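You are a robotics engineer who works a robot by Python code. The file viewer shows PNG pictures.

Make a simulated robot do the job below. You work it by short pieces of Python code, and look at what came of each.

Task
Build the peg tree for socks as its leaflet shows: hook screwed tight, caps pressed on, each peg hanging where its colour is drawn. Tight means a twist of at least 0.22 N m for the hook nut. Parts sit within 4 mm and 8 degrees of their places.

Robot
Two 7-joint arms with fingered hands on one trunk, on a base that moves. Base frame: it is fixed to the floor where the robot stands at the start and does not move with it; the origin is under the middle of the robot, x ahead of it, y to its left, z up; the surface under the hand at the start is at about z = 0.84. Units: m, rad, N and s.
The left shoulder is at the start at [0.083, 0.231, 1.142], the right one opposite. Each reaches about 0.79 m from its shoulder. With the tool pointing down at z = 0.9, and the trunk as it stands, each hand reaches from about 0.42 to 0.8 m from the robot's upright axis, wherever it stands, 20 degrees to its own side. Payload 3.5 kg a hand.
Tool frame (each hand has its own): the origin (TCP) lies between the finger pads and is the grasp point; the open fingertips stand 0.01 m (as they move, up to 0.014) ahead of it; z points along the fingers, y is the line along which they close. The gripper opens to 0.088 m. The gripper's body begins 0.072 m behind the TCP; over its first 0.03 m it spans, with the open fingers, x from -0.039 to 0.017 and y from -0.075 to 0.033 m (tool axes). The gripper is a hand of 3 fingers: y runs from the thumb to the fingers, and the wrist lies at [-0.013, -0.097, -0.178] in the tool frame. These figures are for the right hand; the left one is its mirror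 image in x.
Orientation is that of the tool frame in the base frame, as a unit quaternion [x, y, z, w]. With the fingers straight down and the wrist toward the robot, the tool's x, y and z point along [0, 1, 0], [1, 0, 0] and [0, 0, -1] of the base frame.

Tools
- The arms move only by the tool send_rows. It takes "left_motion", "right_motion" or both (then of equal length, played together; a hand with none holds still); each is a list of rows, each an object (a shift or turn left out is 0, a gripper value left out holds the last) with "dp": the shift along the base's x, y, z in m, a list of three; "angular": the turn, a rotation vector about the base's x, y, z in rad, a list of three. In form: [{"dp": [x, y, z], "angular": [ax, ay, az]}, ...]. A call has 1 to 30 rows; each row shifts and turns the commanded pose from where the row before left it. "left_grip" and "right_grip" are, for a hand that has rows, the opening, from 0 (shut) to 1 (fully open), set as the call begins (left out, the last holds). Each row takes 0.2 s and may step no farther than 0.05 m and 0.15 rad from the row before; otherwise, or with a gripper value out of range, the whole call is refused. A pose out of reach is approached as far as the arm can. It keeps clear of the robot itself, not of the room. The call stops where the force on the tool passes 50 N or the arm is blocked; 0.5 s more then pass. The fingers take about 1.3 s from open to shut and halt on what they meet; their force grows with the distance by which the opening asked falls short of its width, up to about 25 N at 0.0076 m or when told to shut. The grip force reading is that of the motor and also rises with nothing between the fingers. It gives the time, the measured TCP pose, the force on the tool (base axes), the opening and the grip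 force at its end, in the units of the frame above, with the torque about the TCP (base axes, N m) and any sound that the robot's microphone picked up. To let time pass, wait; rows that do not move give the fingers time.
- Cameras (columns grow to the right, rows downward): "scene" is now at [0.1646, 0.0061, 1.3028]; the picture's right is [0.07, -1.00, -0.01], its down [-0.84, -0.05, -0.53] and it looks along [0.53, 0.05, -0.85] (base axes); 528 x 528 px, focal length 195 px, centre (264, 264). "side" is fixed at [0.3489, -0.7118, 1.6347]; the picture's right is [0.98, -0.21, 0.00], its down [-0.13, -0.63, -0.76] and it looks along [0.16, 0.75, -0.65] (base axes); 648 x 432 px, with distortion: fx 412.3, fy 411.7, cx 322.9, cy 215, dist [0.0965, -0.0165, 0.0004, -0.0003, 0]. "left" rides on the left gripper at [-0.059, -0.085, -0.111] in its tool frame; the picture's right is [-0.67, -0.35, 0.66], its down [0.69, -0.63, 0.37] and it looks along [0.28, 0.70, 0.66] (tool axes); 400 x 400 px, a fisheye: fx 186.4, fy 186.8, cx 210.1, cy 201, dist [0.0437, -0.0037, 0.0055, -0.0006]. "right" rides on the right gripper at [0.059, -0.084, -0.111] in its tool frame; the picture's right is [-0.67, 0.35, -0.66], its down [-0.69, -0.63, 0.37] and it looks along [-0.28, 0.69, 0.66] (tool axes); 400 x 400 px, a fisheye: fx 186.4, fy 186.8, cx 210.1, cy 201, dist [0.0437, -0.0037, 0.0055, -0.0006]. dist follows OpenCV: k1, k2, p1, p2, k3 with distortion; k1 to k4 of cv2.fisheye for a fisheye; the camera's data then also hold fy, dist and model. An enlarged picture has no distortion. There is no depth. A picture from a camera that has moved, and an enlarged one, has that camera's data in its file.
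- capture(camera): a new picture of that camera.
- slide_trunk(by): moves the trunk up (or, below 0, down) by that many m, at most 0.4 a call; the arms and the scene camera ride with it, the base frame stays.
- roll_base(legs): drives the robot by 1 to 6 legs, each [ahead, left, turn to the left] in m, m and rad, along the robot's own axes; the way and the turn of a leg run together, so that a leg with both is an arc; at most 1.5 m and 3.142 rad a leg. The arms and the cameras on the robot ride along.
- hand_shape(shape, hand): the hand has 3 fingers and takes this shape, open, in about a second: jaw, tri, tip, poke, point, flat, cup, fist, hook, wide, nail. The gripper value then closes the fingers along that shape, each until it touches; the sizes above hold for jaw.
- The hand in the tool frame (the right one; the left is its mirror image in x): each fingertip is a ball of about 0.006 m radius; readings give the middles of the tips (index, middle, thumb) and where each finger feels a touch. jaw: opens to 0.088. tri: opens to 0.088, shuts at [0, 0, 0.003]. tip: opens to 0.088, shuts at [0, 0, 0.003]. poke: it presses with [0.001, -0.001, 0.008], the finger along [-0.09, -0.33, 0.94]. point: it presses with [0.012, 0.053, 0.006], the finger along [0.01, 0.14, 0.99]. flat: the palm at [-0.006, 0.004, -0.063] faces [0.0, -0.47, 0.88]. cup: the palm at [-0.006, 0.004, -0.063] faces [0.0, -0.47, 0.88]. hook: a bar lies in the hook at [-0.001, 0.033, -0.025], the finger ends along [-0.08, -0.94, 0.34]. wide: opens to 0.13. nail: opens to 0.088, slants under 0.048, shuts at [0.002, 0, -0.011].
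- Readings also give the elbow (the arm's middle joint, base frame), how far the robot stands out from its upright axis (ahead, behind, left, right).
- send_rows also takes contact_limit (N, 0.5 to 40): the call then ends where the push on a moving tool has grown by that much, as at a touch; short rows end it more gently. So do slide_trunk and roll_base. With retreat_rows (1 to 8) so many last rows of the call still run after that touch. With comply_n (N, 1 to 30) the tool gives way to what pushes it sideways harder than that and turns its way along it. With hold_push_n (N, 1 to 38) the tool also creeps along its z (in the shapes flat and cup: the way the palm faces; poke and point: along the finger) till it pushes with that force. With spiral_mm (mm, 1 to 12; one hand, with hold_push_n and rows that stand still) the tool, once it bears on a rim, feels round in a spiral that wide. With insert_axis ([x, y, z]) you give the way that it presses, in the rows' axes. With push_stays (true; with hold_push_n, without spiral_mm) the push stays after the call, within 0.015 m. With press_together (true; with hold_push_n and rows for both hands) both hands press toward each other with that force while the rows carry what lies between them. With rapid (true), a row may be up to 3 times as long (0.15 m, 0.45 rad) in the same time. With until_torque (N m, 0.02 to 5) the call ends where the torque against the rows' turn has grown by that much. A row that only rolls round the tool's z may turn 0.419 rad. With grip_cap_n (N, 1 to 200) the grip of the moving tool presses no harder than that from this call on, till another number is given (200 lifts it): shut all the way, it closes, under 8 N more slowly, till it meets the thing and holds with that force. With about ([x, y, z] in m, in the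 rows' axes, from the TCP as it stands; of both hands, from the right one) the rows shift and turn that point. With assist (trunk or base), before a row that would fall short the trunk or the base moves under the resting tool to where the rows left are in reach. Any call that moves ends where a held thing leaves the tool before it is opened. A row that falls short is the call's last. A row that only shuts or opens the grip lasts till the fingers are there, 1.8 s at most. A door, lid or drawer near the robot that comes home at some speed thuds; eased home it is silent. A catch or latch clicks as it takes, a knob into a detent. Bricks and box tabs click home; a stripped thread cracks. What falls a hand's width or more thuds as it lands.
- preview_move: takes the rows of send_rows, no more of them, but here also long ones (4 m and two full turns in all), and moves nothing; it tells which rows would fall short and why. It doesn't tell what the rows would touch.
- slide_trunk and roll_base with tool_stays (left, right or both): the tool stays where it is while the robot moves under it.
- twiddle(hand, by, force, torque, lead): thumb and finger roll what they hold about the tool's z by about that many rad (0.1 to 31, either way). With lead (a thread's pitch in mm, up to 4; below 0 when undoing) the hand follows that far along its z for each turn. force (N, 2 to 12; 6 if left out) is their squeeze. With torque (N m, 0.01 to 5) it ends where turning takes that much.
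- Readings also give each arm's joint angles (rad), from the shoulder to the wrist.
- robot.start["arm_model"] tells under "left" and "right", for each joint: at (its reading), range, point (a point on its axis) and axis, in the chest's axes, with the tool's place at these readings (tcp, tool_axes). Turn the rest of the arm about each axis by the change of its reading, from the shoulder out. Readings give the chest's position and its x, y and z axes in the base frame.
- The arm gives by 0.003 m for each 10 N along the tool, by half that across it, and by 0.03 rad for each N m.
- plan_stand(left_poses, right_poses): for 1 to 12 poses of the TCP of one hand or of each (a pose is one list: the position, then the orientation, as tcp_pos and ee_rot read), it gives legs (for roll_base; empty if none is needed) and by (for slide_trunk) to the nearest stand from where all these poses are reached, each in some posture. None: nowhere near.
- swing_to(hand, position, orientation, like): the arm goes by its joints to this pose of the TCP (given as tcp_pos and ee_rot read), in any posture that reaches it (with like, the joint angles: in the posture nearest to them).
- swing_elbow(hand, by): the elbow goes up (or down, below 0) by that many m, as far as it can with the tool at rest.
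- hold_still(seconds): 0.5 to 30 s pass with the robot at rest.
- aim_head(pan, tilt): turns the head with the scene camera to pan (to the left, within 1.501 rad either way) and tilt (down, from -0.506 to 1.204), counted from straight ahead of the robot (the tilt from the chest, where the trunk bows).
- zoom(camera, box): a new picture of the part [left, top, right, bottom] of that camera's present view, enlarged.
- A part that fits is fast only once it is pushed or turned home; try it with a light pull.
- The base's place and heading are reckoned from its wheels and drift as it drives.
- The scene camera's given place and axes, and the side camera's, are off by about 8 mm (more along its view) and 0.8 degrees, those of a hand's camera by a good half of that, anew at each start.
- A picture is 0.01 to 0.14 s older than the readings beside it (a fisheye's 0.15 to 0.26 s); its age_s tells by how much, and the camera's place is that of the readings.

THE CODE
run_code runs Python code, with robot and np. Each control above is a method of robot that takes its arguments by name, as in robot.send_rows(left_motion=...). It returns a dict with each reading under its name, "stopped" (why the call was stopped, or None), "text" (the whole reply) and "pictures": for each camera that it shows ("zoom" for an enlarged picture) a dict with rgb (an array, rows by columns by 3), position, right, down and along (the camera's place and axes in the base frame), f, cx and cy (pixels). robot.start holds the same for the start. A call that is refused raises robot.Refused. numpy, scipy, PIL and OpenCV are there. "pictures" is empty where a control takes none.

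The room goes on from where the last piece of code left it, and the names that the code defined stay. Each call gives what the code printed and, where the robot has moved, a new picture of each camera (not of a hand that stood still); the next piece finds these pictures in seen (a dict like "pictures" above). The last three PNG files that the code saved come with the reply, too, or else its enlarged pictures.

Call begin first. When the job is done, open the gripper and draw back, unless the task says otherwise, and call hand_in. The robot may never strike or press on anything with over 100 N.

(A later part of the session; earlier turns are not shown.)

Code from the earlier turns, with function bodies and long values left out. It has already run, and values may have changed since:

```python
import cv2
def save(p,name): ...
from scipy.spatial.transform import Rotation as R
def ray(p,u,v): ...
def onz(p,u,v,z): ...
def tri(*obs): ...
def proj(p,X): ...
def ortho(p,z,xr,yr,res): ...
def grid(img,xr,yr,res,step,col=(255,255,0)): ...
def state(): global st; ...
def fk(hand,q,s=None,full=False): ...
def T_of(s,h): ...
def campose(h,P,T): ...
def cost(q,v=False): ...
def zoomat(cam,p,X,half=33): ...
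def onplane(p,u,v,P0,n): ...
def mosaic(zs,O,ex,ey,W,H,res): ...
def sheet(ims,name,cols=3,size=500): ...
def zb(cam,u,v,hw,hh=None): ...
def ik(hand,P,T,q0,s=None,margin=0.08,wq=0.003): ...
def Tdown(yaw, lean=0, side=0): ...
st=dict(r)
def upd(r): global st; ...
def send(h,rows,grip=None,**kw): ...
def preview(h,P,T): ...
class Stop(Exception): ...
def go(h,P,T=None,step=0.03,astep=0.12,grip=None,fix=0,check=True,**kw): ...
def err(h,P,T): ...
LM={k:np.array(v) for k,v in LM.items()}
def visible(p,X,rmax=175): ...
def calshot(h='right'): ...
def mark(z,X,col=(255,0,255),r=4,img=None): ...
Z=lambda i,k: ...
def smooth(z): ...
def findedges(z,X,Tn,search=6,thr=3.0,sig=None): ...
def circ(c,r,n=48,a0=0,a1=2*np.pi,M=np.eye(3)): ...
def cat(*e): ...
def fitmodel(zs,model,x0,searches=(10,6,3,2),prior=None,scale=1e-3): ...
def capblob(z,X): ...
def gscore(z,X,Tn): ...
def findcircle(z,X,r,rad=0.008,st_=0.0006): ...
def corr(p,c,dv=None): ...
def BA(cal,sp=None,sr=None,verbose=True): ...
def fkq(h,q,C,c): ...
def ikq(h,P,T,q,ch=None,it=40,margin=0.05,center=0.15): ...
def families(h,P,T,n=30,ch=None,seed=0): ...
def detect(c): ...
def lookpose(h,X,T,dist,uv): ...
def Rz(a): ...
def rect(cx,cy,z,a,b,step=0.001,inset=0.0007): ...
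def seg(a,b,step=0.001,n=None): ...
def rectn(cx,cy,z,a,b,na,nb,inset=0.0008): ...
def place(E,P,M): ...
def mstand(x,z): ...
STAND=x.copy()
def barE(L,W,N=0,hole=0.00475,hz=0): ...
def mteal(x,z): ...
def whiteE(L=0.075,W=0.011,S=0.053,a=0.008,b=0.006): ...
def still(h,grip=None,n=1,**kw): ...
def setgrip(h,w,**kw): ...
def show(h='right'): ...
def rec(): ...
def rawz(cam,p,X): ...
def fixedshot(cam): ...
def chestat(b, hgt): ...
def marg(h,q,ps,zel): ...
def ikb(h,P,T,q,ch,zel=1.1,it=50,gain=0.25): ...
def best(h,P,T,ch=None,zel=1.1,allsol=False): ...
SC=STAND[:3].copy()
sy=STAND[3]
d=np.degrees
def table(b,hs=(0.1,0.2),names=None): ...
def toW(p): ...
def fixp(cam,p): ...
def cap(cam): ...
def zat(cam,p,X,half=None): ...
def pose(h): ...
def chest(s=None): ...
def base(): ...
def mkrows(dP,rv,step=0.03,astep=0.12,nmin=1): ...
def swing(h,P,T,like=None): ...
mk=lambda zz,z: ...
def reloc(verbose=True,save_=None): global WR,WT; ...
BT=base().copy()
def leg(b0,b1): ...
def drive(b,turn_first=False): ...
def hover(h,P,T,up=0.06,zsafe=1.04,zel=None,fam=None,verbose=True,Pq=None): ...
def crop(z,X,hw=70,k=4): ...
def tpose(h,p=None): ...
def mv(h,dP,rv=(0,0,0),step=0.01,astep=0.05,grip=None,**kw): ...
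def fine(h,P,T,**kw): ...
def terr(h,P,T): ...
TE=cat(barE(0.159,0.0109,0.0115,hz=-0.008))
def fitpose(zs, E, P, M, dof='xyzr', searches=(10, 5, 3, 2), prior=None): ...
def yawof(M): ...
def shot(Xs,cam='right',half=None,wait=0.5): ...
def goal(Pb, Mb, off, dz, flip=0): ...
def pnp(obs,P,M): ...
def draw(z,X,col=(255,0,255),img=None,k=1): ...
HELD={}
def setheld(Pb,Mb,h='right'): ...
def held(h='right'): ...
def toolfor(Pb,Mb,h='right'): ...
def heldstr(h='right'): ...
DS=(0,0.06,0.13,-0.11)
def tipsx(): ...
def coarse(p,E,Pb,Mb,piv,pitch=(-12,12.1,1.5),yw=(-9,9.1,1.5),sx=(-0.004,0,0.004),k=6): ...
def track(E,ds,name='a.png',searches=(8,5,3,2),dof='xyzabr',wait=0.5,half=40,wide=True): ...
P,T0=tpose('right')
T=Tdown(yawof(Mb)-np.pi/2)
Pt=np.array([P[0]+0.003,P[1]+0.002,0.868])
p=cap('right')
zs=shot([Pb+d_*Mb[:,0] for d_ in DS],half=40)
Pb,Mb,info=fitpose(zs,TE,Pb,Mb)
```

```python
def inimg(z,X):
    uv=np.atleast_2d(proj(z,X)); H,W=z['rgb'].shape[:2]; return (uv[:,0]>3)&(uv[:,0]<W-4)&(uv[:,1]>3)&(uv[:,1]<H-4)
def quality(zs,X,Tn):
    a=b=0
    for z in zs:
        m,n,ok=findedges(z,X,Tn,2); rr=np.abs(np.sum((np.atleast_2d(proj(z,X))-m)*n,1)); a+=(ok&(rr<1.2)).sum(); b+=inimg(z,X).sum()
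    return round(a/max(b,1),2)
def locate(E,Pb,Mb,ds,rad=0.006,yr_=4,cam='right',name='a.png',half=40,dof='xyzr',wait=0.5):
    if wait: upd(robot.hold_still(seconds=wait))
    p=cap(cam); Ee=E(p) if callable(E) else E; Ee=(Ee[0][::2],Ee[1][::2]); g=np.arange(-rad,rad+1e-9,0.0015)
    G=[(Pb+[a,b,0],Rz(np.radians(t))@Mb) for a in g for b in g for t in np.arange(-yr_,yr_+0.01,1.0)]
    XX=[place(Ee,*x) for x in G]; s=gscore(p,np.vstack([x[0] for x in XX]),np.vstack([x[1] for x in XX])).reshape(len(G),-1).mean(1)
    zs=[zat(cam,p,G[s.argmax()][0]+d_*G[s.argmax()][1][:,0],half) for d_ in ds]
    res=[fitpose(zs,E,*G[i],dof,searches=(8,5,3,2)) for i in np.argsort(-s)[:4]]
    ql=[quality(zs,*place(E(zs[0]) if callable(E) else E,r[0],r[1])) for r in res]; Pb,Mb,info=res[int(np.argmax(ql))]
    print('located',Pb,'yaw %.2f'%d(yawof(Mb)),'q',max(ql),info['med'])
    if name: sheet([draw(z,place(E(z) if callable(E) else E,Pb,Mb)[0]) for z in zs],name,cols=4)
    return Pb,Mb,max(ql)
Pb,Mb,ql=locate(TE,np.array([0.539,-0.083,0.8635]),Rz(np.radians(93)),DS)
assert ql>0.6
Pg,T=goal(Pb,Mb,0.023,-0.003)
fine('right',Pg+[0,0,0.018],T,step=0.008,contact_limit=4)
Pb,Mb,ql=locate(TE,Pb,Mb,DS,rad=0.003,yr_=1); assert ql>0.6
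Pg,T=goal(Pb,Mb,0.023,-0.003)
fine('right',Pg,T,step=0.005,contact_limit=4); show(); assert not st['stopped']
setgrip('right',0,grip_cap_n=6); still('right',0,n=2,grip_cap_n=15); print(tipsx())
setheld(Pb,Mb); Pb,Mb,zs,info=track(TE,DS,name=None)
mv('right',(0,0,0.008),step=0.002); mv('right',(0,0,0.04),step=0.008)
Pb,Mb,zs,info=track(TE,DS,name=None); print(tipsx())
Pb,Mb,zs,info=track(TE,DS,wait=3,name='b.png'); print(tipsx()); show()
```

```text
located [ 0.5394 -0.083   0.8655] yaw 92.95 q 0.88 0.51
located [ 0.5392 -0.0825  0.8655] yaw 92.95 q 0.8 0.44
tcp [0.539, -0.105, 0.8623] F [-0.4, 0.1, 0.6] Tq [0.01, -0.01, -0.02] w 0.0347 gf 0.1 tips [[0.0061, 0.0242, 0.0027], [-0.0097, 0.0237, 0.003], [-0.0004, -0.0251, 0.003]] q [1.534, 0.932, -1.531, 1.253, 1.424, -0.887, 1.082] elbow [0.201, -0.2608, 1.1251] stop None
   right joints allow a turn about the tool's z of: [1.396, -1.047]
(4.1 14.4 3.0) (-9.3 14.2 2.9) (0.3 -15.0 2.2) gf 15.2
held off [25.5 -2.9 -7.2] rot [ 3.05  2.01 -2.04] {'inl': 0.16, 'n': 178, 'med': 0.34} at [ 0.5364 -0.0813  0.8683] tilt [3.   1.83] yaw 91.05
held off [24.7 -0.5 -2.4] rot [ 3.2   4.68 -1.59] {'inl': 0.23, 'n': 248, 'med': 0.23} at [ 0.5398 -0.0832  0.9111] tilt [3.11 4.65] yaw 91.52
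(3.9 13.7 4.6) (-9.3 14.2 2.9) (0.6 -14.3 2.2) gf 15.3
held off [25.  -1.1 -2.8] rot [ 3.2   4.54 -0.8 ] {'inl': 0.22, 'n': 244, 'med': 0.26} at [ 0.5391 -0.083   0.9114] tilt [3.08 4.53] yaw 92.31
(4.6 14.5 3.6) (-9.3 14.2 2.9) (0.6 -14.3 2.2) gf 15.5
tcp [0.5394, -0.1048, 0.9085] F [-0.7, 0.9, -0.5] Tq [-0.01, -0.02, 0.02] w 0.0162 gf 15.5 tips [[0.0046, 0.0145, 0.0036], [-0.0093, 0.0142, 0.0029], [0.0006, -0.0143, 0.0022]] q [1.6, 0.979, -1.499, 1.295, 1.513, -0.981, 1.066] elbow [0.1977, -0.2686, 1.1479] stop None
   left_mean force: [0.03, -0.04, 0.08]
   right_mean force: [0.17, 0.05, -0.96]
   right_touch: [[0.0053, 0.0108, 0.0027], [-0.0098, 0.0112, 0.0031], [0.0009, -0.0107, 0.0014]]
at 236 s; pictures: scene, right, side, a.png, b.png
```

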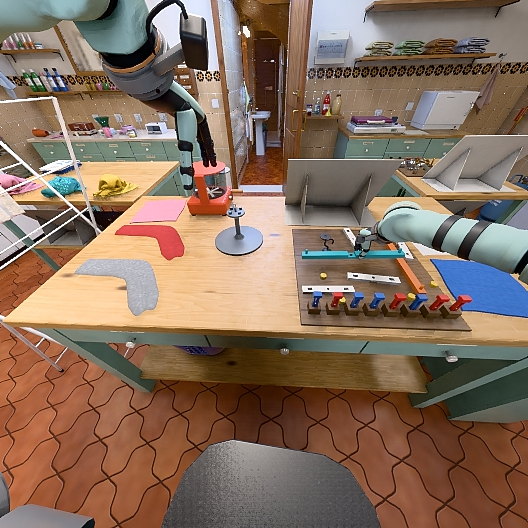

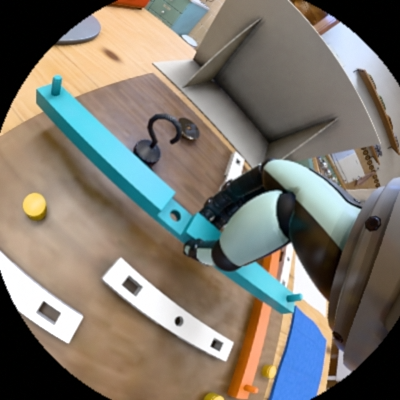

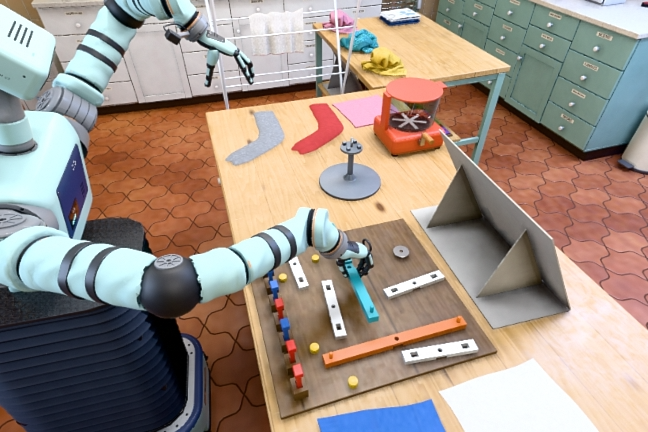

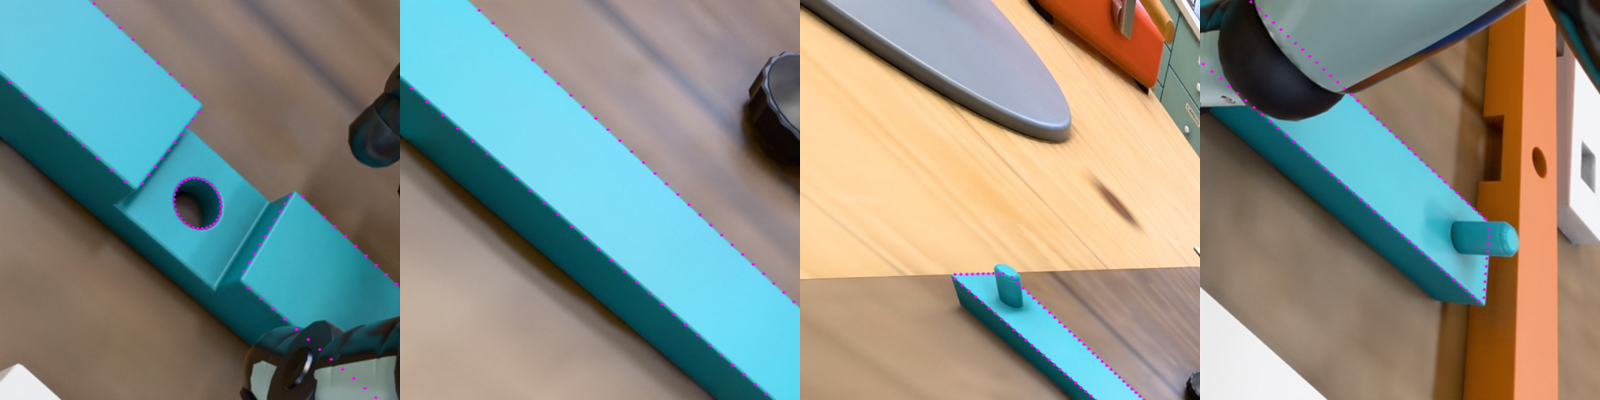

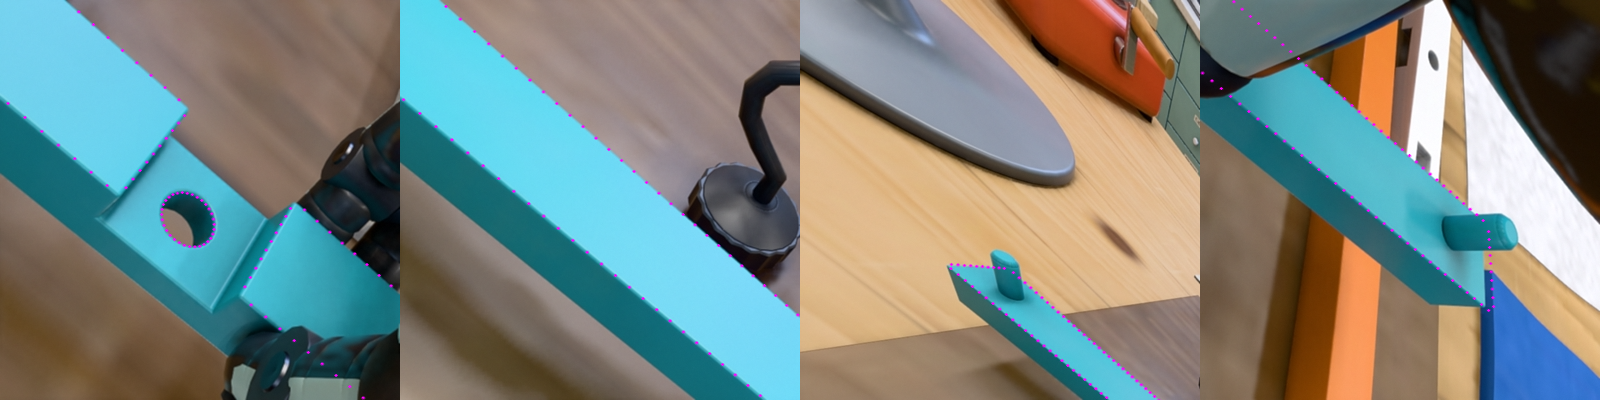

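```python
def b2w(b): return Rz(b[2]),np.array([b[0],b[1],0.])
def asif(P,T,b):
    # the pose which, after driving to b, becomes P,T
    A,a=b2w(b); B,b_=b2w(base()); return B@(A.T@(np.array(P)-a))+b_,B@A.T@T
mv('right',(0,0,0.15),step=0.015)
Mt=Rz(sy+np.pi/2)
Pt,Tt=toolfor(np.array([SC[0]-0.02,SC[1],1.12]),Mt); Pc,Tc=asif(Pt,Tt,BT); print(Pc,d(yawof(Tc)))
go('right',Pc,Tc,step=0.015,astep=0.05); show()
drive(BT); reloc(); show(); print(pose('right')[0])
Pb,Mb,zs,info=track(TE,DS); print(tipsx())
```

```text
[ 0.4254 -0.1945  1.1153] 64.8097115295258
tcp [0.4256, -0.194, 1.116] F [0.0, -0.1, -1.2] Tq [-0.03, -0.04, -0.01] w 0.015 gf 14.6 tips [[0.0046, 0.0145, 0.0036], [-0.0086, 0.0136, 0.0031], [0.0012, -0.0157, 0.0032]] q [2.044, 1.48, -1.553, 1.805, 1.817, -1.573, 1.735] elbow [0.0859, -0.3462, 1.2606] stop None
   right_touch: [[0.0048, 0.0098, 0.0029], [-0.0086, 0.0095, 0.0028], [0.0006, -0.0119, 0.0033]]
   right joints allow a turn about the tool's z of: [1.396, -2.094]
reloc mm,deg [-1.8 -5.8] -0.58 {'inl': 0.22, 'n': 1832, 'med': 0.32} base [-0.0182  0.2721  0.5621]
tcp [0.6348, 0.302, 1.1152] F [0.3, 0.0, -0.2] Tq [0.01, -0.01, 0.03] w 0.0155 gf 15.2 tips [[0.0054, 0.0126, 0.0031], [-0.009, 0.0135, 0.0044], [-0.0001, -0.0157, 0.0019]] q [2.042, 1.482, -1.553, 1.81, 1.81, -1.567, 1.738] elbow [0.4251, -0.0047, 1.2546] stop None
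   left_mean force: [0.1, -0.01, -0.07]
   right_mean force: [-0.2, 0.15, -0.84]
   right_touch: [[0.0051, 0.01, 0.0027], [-0.0091, 0.0103, 0.0026], [0.0, -0.0115, 0.0022]]
[0.6374 0.3056 1.1152]
held off [24.2 -1.2 -0.6] rot [1.97 6.68 1.17] {'inl': 0.24, 'n': 256, 'med': 0.19} at [0.6349 0.3301 1.1169] tilt [-1.57  1.73] yaw 97.66
(5.4 12.6 3.1) (-9.0 13.5 4.4) (-0.1 -15.7 1.9) gf 15.3
at 247 s; pictures: scene, right, left, side, a.png
```

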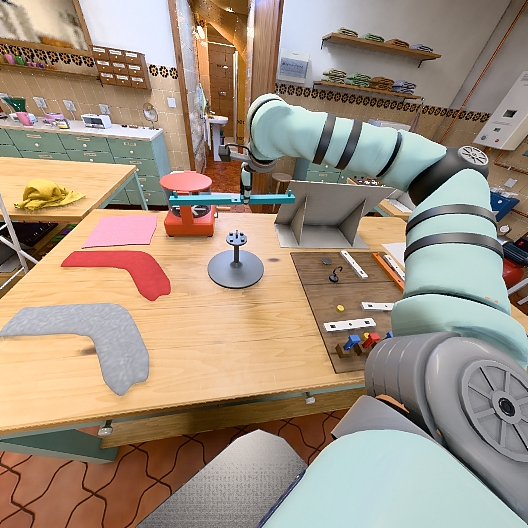

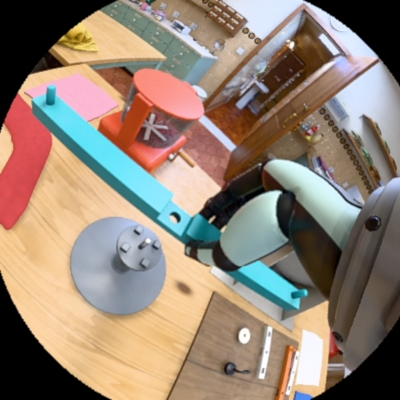

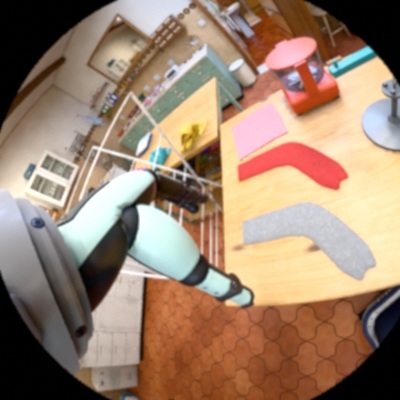

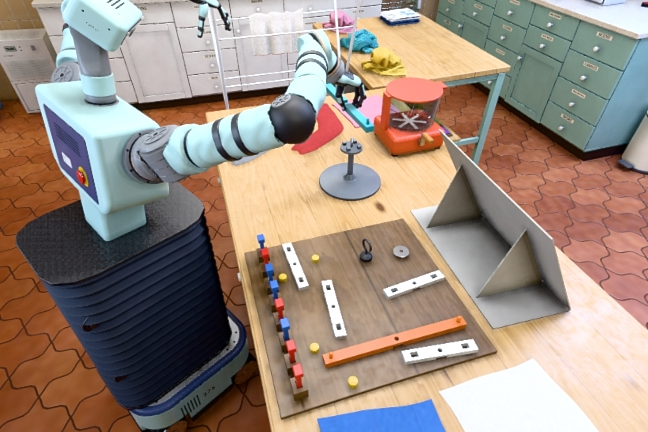

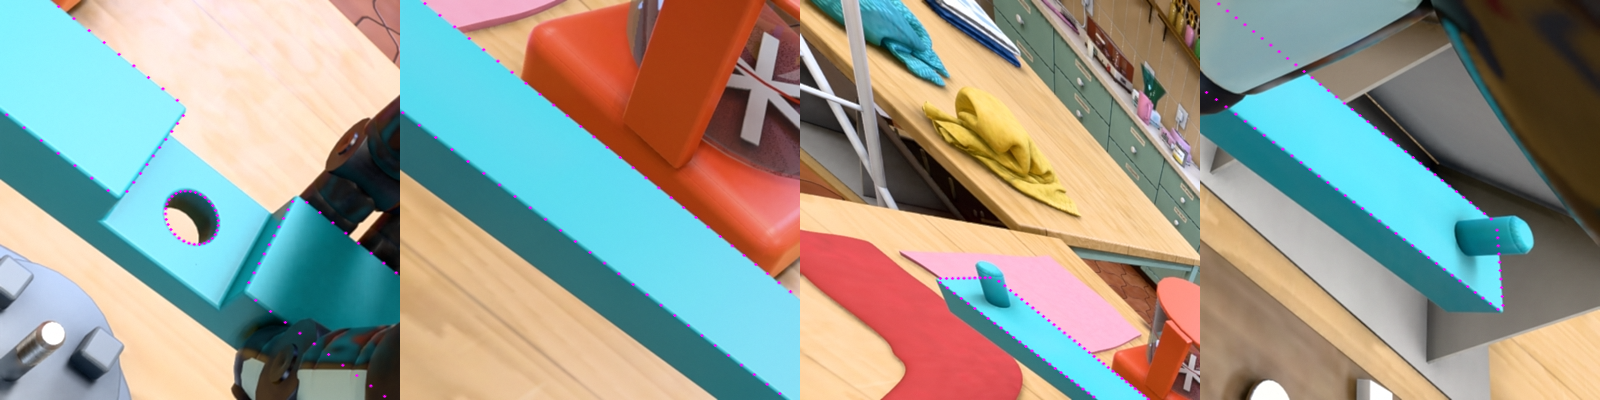

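```python
SE=mstand(np.r_[0,0,0,0,STAND[4:]],None)
def barfull(L,W,H,N=0,hz=0,under=0,hole=0.00475):
    def E(z,Pb=None):
        e=[barE(L,W,N,hole,hz)]
        if N: e+=[seg((s*N,-W+0.001,0),(s*N,W-0.001,0),n=14) for s in(-1,1)]
        for s in(-1,1): e.append(seg((s*(under+0.002),W,-H+0.0003),(s*(L-0.002),W,-H+0.0003),n=50))
        return cat(*e)
    return E(None)
TE2=barfull(0.159,0.0109,0.016,0.0115,-0.008)
def shiftcam(zs,dp):
    for z in zs: z['position']=z['position']+dp
def anchor(zs,za,E,P,M,pr=0.0007,searches=(6,3,2)):
    P1,M1,info=fitpose(za,E,P,M,'xyz',searches=searches,prior=[pr/4]*3); dp=P-P1; q_=quality(za,*place(E(za[0]) if callable(E) else E,P1,M1))
    shiftcam({id(z):z for z in list(zs)+list(za)}.values(),dp); return dp,q_
def measure(E,ds,AE,AP,AM_,AX,name='a.png',dsh=(0,),wide=False):
    upd(robot.hold_still(seconds=0.5)); Pb,Mb=held(); p=cap('right'); sc=cap('scene')
    if wide: Pb,Mb,_=coarse(p,E,Pb,Mb,tpose('right')[0],pitch=(-6,6.1,1.5),yw=(-4.5,4.6,1.5))
    zh=[zat('right',p,Pb+d_*Mb[:,0],36) for d_ in ds]; zha=[zat('right',p,X,36) for X in AX]
    zc=[zat('scene',sc,Pb+d_*Mb[:,0]-[0,0,0.02]) for d_ in dsh]
    d1,q1=anchor(zh,zha,AE,AP,AM_); d2,q2=anchor(zc,zc,AE,AP,AM_,pr=0.001,searches=(4,2))
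    Pb,Mb,info=fitpose(zh,E,Pb+d1,Mb,'xyzabr',searches=(10,6,3))
    Pb,Mb,info=fitpose(zh+zc,E,Pb,Mb,'xyzabr',searches=(4,3,2))
    setheld(Pb-d1,Mb); X=place(E,Pb,Mb)
    print('anchor',np.round(d1*1e3,1),q1,np.round(d2*1e3,1),q2,'| held',heldstr(),'q',quality(zh,*X),quality(zc,*X),'| at',Pb,'tilt',np.round(np.degrees(Mb[:2,2]),2),'yaw',round(d(yawof(Mb)),2))
    if name:
        ims=[draw(z,place(AE,AP,AM_)[0],(0,255,0),draw(z,X[0])) for z in zh[:2]+zha]+[cv2.resize(draw(c_,place(AE,AP,AM_)[0],(0,255,0),draw(c_,X[0])),(400,400)) for c_ in [crop(zc[0],AX[0],67,3)]]
        sheet(ims,name,cols=4)
    return Pb,Mb
def correct(Pb,Mb,Pt,Mt,h='right',**kw):
    # move so that the held part goes from (Pb,Mb) to (Pt,Mt)
    T=Mb@HELD[h][1].T; P=Pb-T@HELD[h][0]; P2,T2=toolfor(Pt,Mt,h)
    kw={'step':0.006,'astep':0.02,**kw}; return mv(h,P2-P,R.from_matrix(T2@T.T).as_rotvec(),**kw)
Pt=np.array([*SC[:2],1.046])
correct(Pb,Mb,Pt,Mt,step=0.01)
Pb,Mb=measure(TE2,DS,SE,SC,Rz(sy),[LM['tip']-[0,0,0.015]],wide=True); print((Pb-Pt)*1e3)
```

```text
anchor [ 0.5  0.3 -1.2] 0.61 [-0.  -0.  -1.2] 0.51 | held off [24.9 -0.8 -0.1] rot [ 0.99  7.45 -1.02] q 0.73 0.98 | at [0.6586 0.327  1.046 ] tilt [-0.72  0.72] yaw 93.36
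[0.5983 0.6959 0.0191]
at 250 s; pictures: scene, right, side, a.png
```

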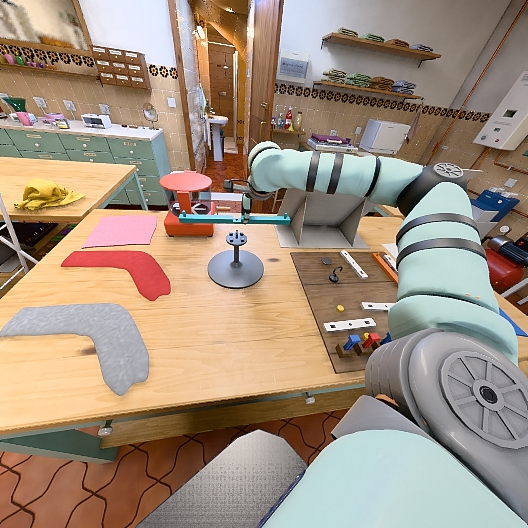

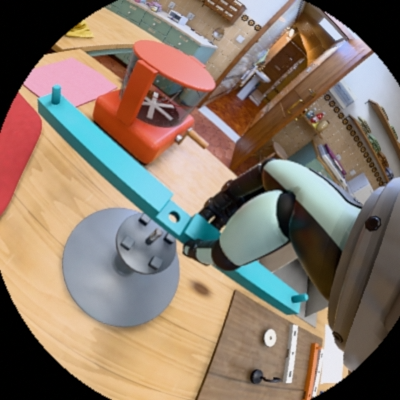

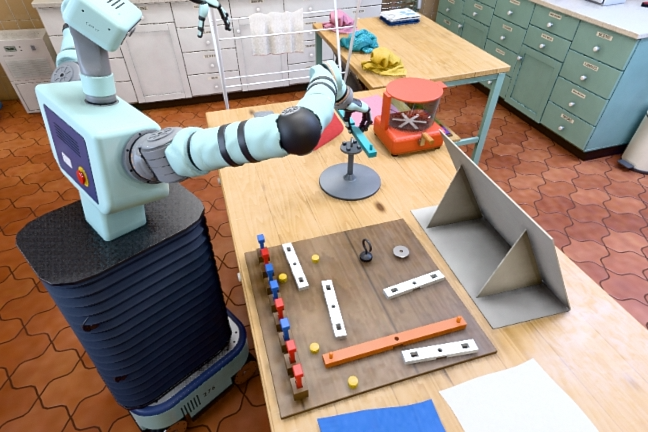

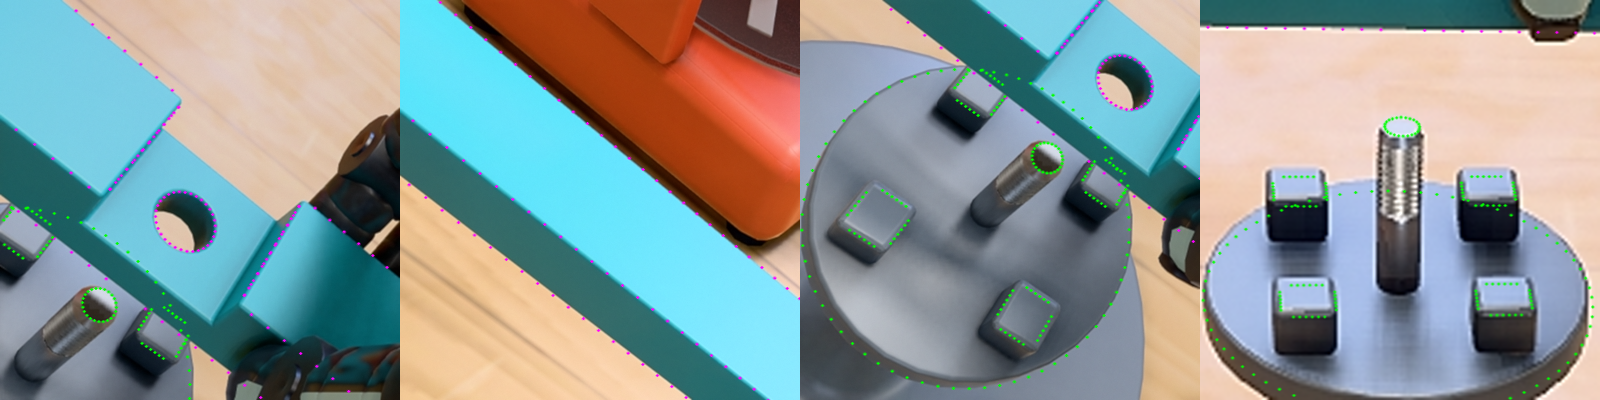

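```python
Pt=np.array([*SC[:2],1.034]); correct(Pb,Mb,Pt,Mt)
Pb,Mb=measure(TE2,DS,SE,SC,Rz(sy),[LM['tip']-[0,0,0.015]],name=None,wide=True); print((Pb-Pt)*1e3)
Pt=np.array([*SC[:2],1.025]); correct(Pb,Mb,Pt,Mt,step=0.004)
r=mv('right',(0,0,-0.02),step=0.002,contact_limit=2.5); show()
Pb,Mb=measure(TE2,DS,SE,SC,Rz(sy),[LM['tip']-[0,0,0.015]],wide=True); print((Pb-Pt)*1e3)
```

```text
anchor [ 0.1 -0.  -0.6] 0.35 [-0.  -0.1 -1.2] 0.54 | held off [24.7 -0.5  0.2] rot [ 0.57  7.66 -1.11] q 0.83 0.98 | at [0.6581 0.3268 1.0332] tilt [-0.68  0.04] yaw 95.42
[ 0.1148  0.4955 -0.8027]
tcp [0.6577, 0.297, 1.0021] F [-0.4, 0.9, -1.1] Tq [-0.03, 0.0, -0.02] w 0.0157 gf 15.2 tips [[0.0054, 0.0126, 0.0031], [-0.0095, 0.0134, 0.0026], [0.0009, -0.0162, 0.003]] q [1.778, 1.475, -1.576, 1.817, 1.557, -1.258, 1.724] elbow [0.4405, -0.0088, 1.2161] stop None
   right_touch: [[0.0044, 0.0104, 0.0022], [-0.0092, 0.01, 0.0041], [0.0017, -0.0128, 0.0032]]
   right joints allow a turn about the tool's z of: [1.571, -2.269]
anchor [-0.5 -0.3  0.3] 0.39 [ 0.   0.1 -1. ] 0.51 | held off [24.5 -0.   0.8] rot [ 0.85  7.81 -0.68] q 0.85 0.95 | at [0.6586 0.3257 1.0054] tilt [0.13 0.14] yaw 95.95
[  0.6126  -0.6109 -19.6165]
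at 255 s; pictures: scene, right, side, a.png
```

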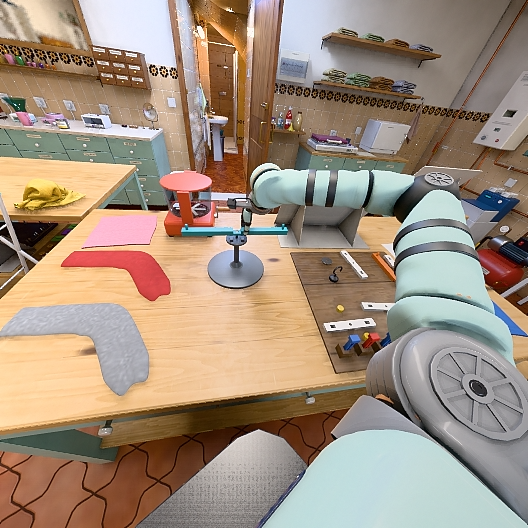

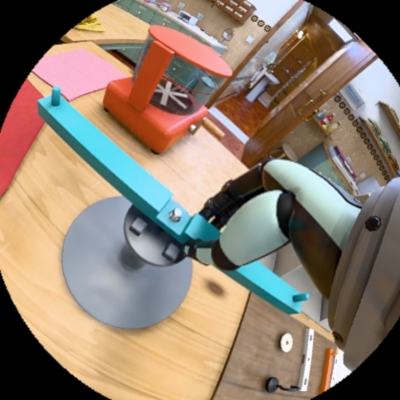

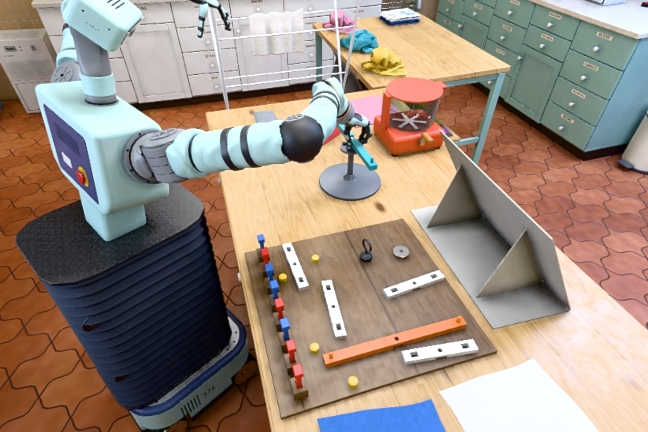

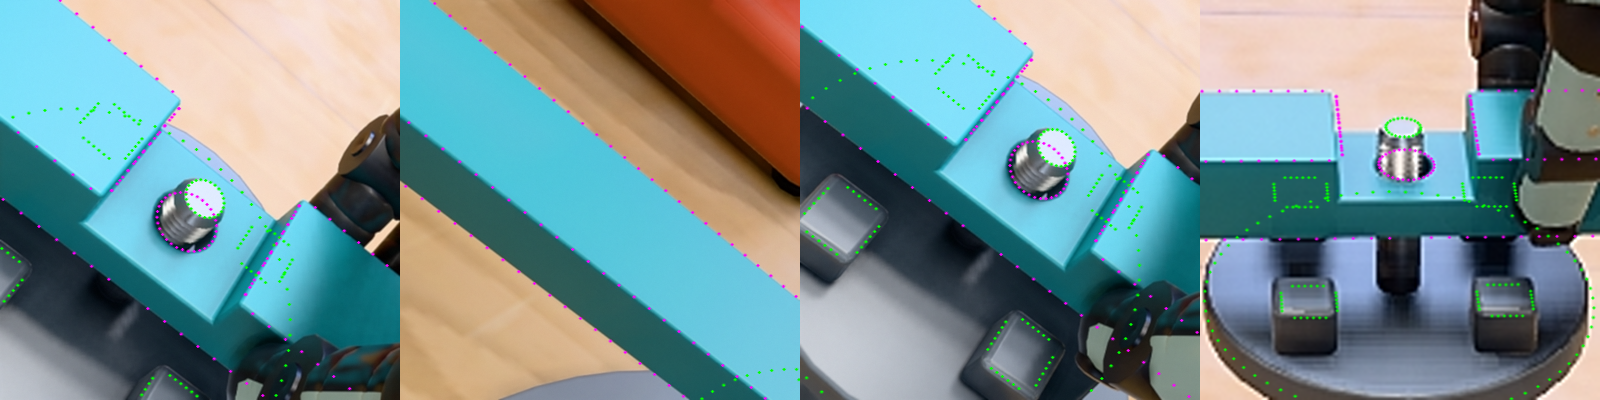

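```python
correct(Pb,Mb,np.array([*SC[:2],1.002]),Mt,step=0.003)
r=mv('right',(0,0,-0.018),step=0.002,contact_limit=3); show()
Pb,Mb=measure(TE2,DS,SE,SC,Rz(sy),[LM['tip']-[0,0,0.015]],wide=True); print((Pb-SC)*1e3)
```

```text
tcp [0.6585, 0.2996, 0.9929] F [0.8, -0.8, 0.1] Tq [-0.05, 0.0, 0.01] w 0.0158 gf 15.2 tips [[0.0051, 0.0138, 0.0033], [-0.0095, 0.0134, 0.0026], [0.0, -0.0151, 0.0022]] q [1.759, 1.466, -1.58, 1.822, 1.531, -1.248, 1.747] elbow [0.4414, -0.0056, 1.2149] stop stopped in row 5 (right hand): the force on the tool changed by as much as was asked; the commanded pose now lies on the row's line, as far along as the tool got
   right_touch: [[0.0053, 0.0117, 0.0036], [-0.0086, 0.0102, 0.003], [0.0007, -0.0125, 0.0033]]
   right joints allow a turn about the tool's z of: [1.571, -2.269]
anchor [ 0.3 -0.2 -1.3] 0.37 [-0.  -0.2 -0.6] 0.51 | held off [24.9 -0.7 -0.7] rot [ 0.61  8.   -0.36] q 0.57 0.95 | at [0.6581 0.3271 0.9957] tilt [-0.07  0.46] yaw 95.94
[ 0.0487  0.76   26.2502]
at 258 s; pictures: scene, right, side, a.png
```

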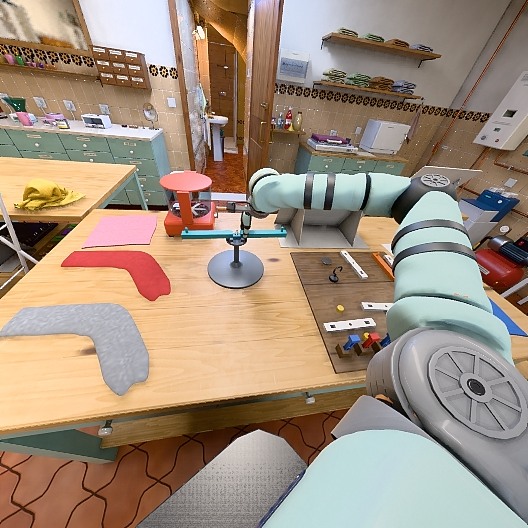

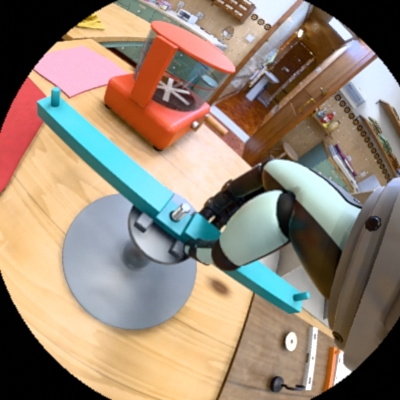

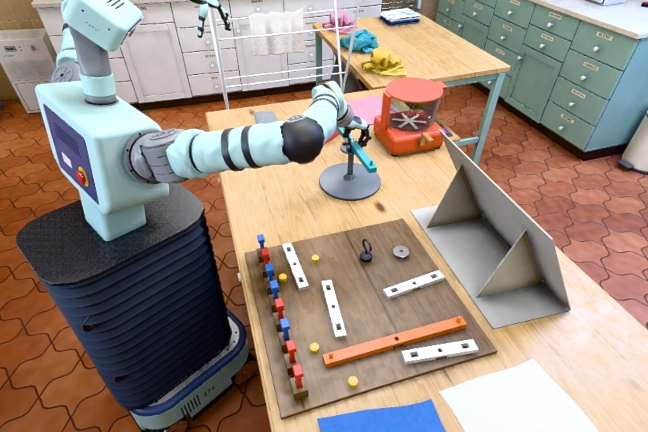

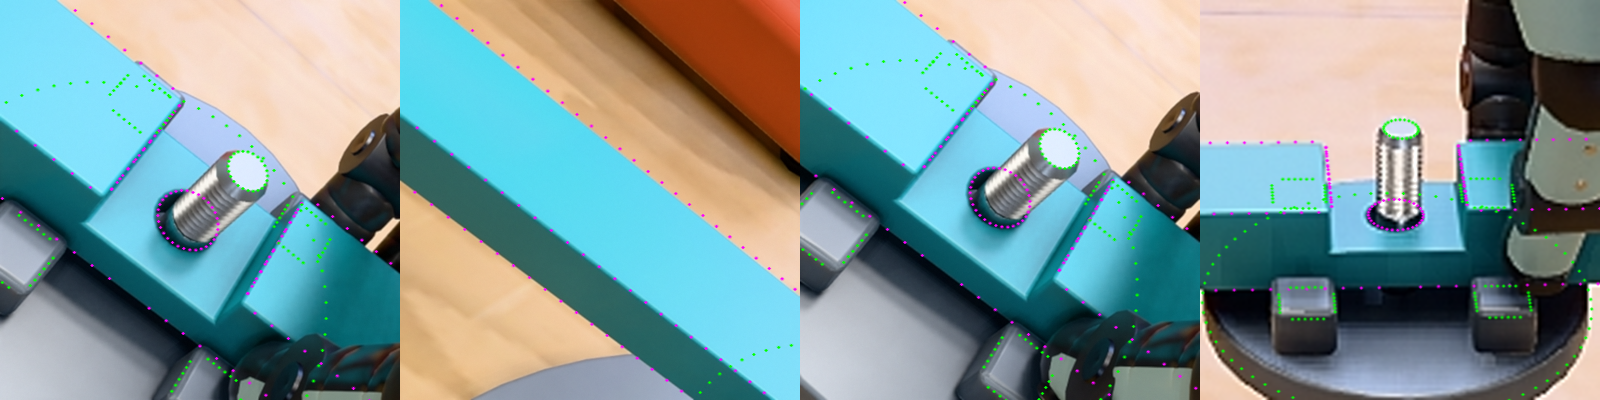

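```python
setgrip('right',0.034); print(st['text'][-400:])
mv('right',(0,0,0.04),step=0.008)
def both(E,Pb,Mb,ds,AE,AP,AM_,AX,name='a.png',dof='xyzabr',dsh=(0,),coarse_=True):
    upd(robot.hold_still(seconds=0.5)); p=cap('right'); sc=cap('scene')
    if coarse_: Pb,Mb,_=coarse(p,E,Pb,Mb,Pb,pitch=(-6,6.1,1.5),yw=(-4.5,4.6,1.5),sx=(0,))
    zh=[zat('right',p,Pb+d_*Mb[:,0],36) for d_ in ds]; zha=[zat('right',p,X,36) for X in AX]; zc=[zat('scene',sc,Pb+d_*Mb[:,0]-[0,0,0.02]) for d_ in dsh]
    d1,q1=anchor(zh,zha,AE,AP,AM_); d2,q2=anchor(zc,zc[:1],AE,AP,AM_,pr=0.001,searches=(4,2))
    Pb,Mb,info=fitpose(zh,E,Pb+d1,Mb,dof,searches=(10,6,3)); Pb,Mb,info=fitpose(zh+zc,E,Pb,Mb,dof,searches=(4,3,2)); X=place(E,Pb,Mb)
    print('anchor',np.round(d1*1e3,1),q1,np.round(d2*1e3,1),q2,'q',quality(zh,*X),quality(zc,*X),'| at',Pb,'tilt',np.round(np.degrees(Mb[:2,2]),2),'yaw',round(d(yawof(Mb)),2))
    ims=[draw(z,place(AE,AP,AM_)[0],(0,255,0),draw(z,X[0])) for z in zh[:2]+zha]+[cv2.resize(draw(c_,place(AE,AP,AM_)[0],(0,255,0),draw(c_,X[0])),(400,400)) for c_ in [crop(zc[0],AX[0],67,3)]]
    sheet(ims,name,cols=4); return Pb,Mb
TP,TM=both(TE2,np.array([*SC[:2],0.987]),Mt,DS,SE,SC,Rz(sy),[LM['tip']-[0,0,0.015]])
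sheet([zat('scene',cap('scene'),TP,60),zat('side',cap('side'),TP)],'b.png')
```

```text
]
right_elbow: [0.4414, -0.0056, 1.2149]
right joints allow a turn about the tool's z of: [1.571, -2.269]
trunk travel left (down, up): [-0.2, 0.254]
robot x, y, heading: [-0.0209, 0.2719, 0.557]
stands out: [0.632, 0.264, 0.475, 0.555]
chest position: [0.0049, 0.2849, 1.1214]
chest axes: [[0.838, 0.5173, -0.1739], [-0.5252, 0.851, 0.0005], [0.1483, 0.0909, 0.9848]]
head pan, tilt: [-0.632, 0.599]
anchor [ 0.4 -0.2  0.5] 0.5 [-0.  -0.1 -0.8] 0.39 q 0.6 0.95 | at [0.6556 0.3258 0.9906] tilt [-0.53 -0.35] yaw 96.65
at 261 s; pictures: scene, right, side, a.png, b.png
```

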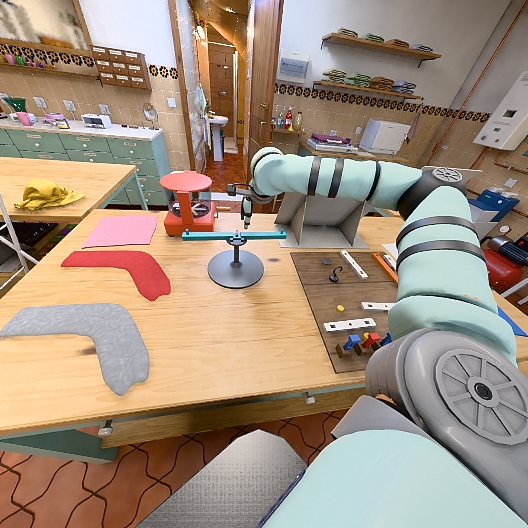

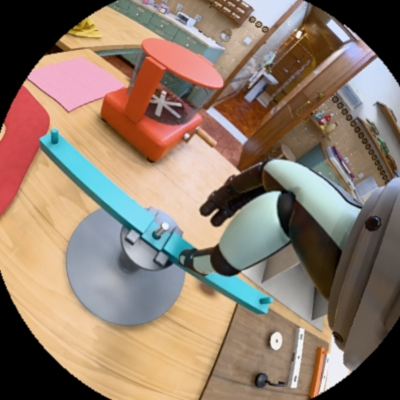

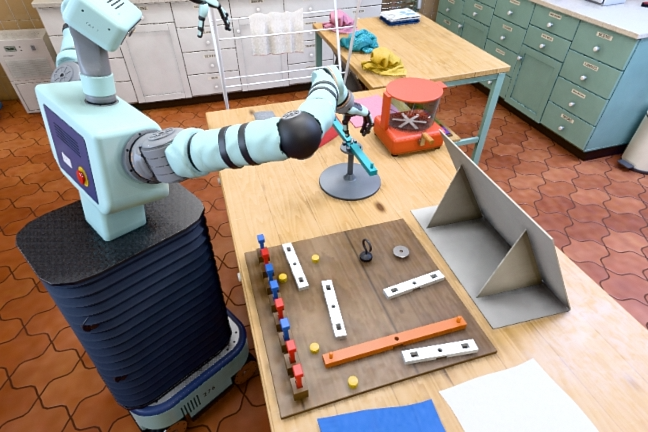

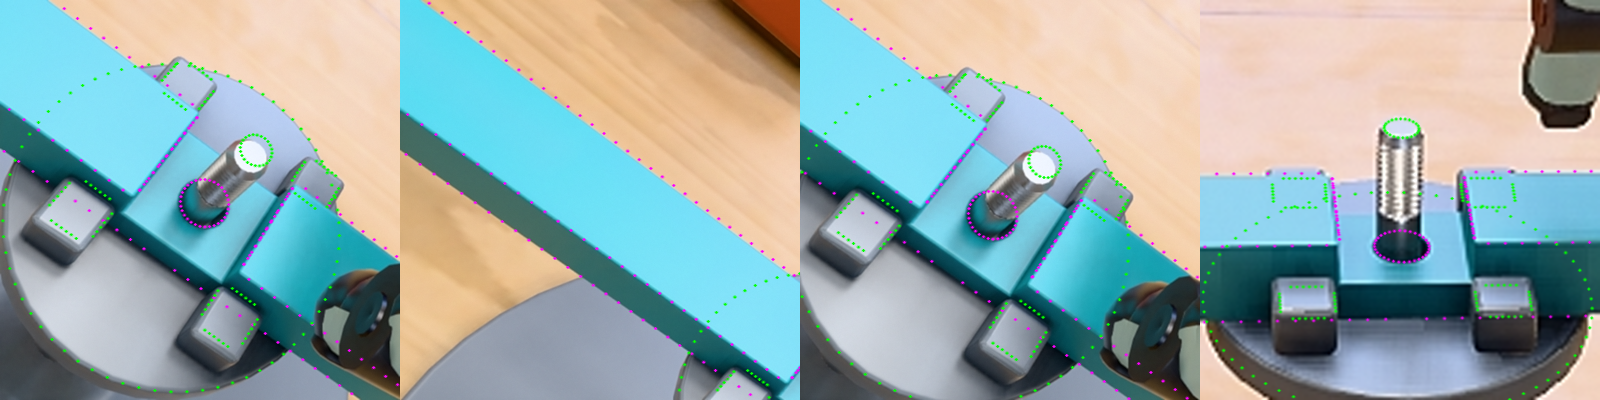

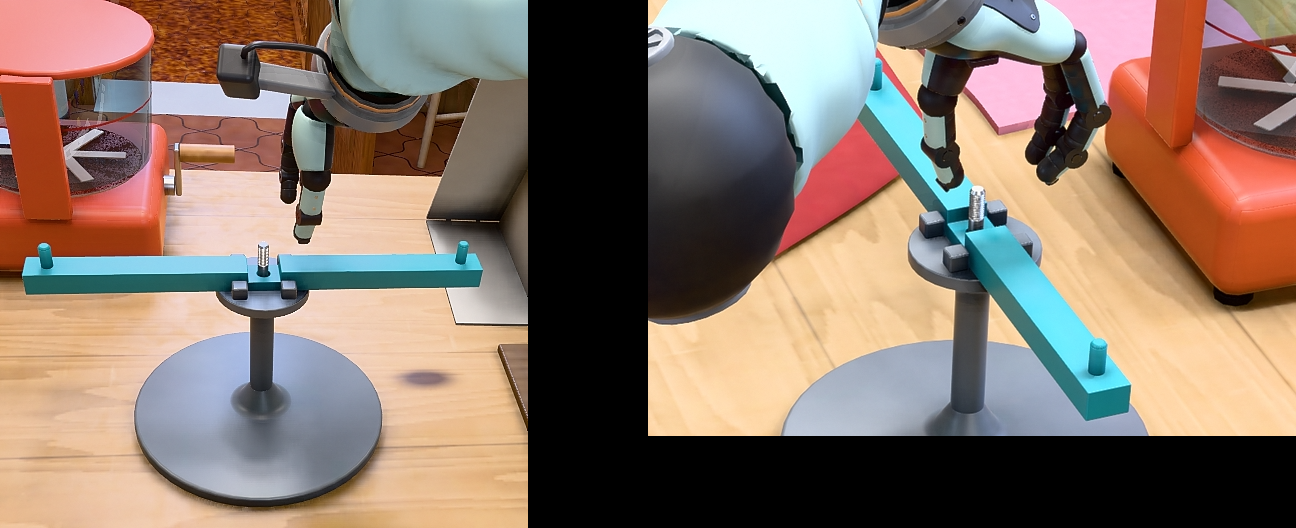

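```python
def multifit(groups,model,x0,pr=0.0006,searches=(8,4,2),xs=1e-3):
    # groups: lists of zooms that share one camera reading; each gets its own small shift
    zs=[z for g in groups for z in g]; gi={id(z):i for i,g in enumerate(groups) for z in g}; n=len(x0)
    def m(x,z):
        X,Tn=model(x[:n],z); k=gi[id(z)]; return X-x[n+3*k:n+3*k+3],Tn
    x,info=fitmodel(zs,m,np.r_[x0,np.zeros(3*len(groups))],searches,prior=[1.0]*n+[pr/3]*3*len(groups))
    for k,g in enumerate(groups): shiftcam(g,x[n+3*k:n+3*k+3])
    print('offsets',np.round(x[n:].reshape(-1,3)*1e3,1).tolist(),[quality(g,*model(x[:n],g[0])) for g in groups])
    return x[:n]
G=[]
Xs=[TP+d_*TM[:,0] for d_ in (0,0.06,0.13,-0.13)]
G.append(shot(Xs,half=36))
go('right',(0.66,0.30,1.07),Tdown(-0.7)); G.append(shot(Xs[:3],half=36))
G.append(shot([TP,TP+0.1*TM[:,0],TP-0.1*TM[:,0]],'scene',wait=0)); G.append(shot([TP-0.05*TM[:,0]],'side',wait=0))
def teE(z,P,M):
    s=np.sign((z['position']-P)@M[:,1]); return place((TE2[0]*[1,s,1],TE2[1]*[1,s,1]),P,M)
def mod(x,z): return cat(teE(z,x[:3],Rz(x[3])),circ(x[4:7],0.003,48))
x=multifit(G,mod,[*SC[:2],0.9885,np.radians(96.5),*LM['tip']]); print(x,d(x[3]))
TP,TM,TIP=x[:3],Rz(x[3]),x[4:7]
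sheet([draw(z,mod(x,z)[0]) for z in (G[0][0],G[0][2],G[1][0],G[1][2])]+[cv2.resize(draw(c_,mod(x,c_)[0]),(400,400)) for c_ in (crop(G[2][0],TP,67,3),crop(G[2][1],Xs[2],67,3),crop(G[3][0],TP,67,3),crop(G[3][0],Xs[3],67,3))],'a.png',cols=4)
```

```text
offsets [[0.4, 0.0, 1.1], [-0.0, 0.2, -0.0], [0.1, -0.2, -2.6], [-0.1, -0.0, -1.9]] [np.float64(0.86), np.float64(0.85), np.float64(0.94), np.float64(0.88)]
[0.6571 0.3259 0.9879 1.6837 0.6573 0.3264 1.0043] 96.47045705087805
at 265 s; pictures: scene, right, side, a.png
```

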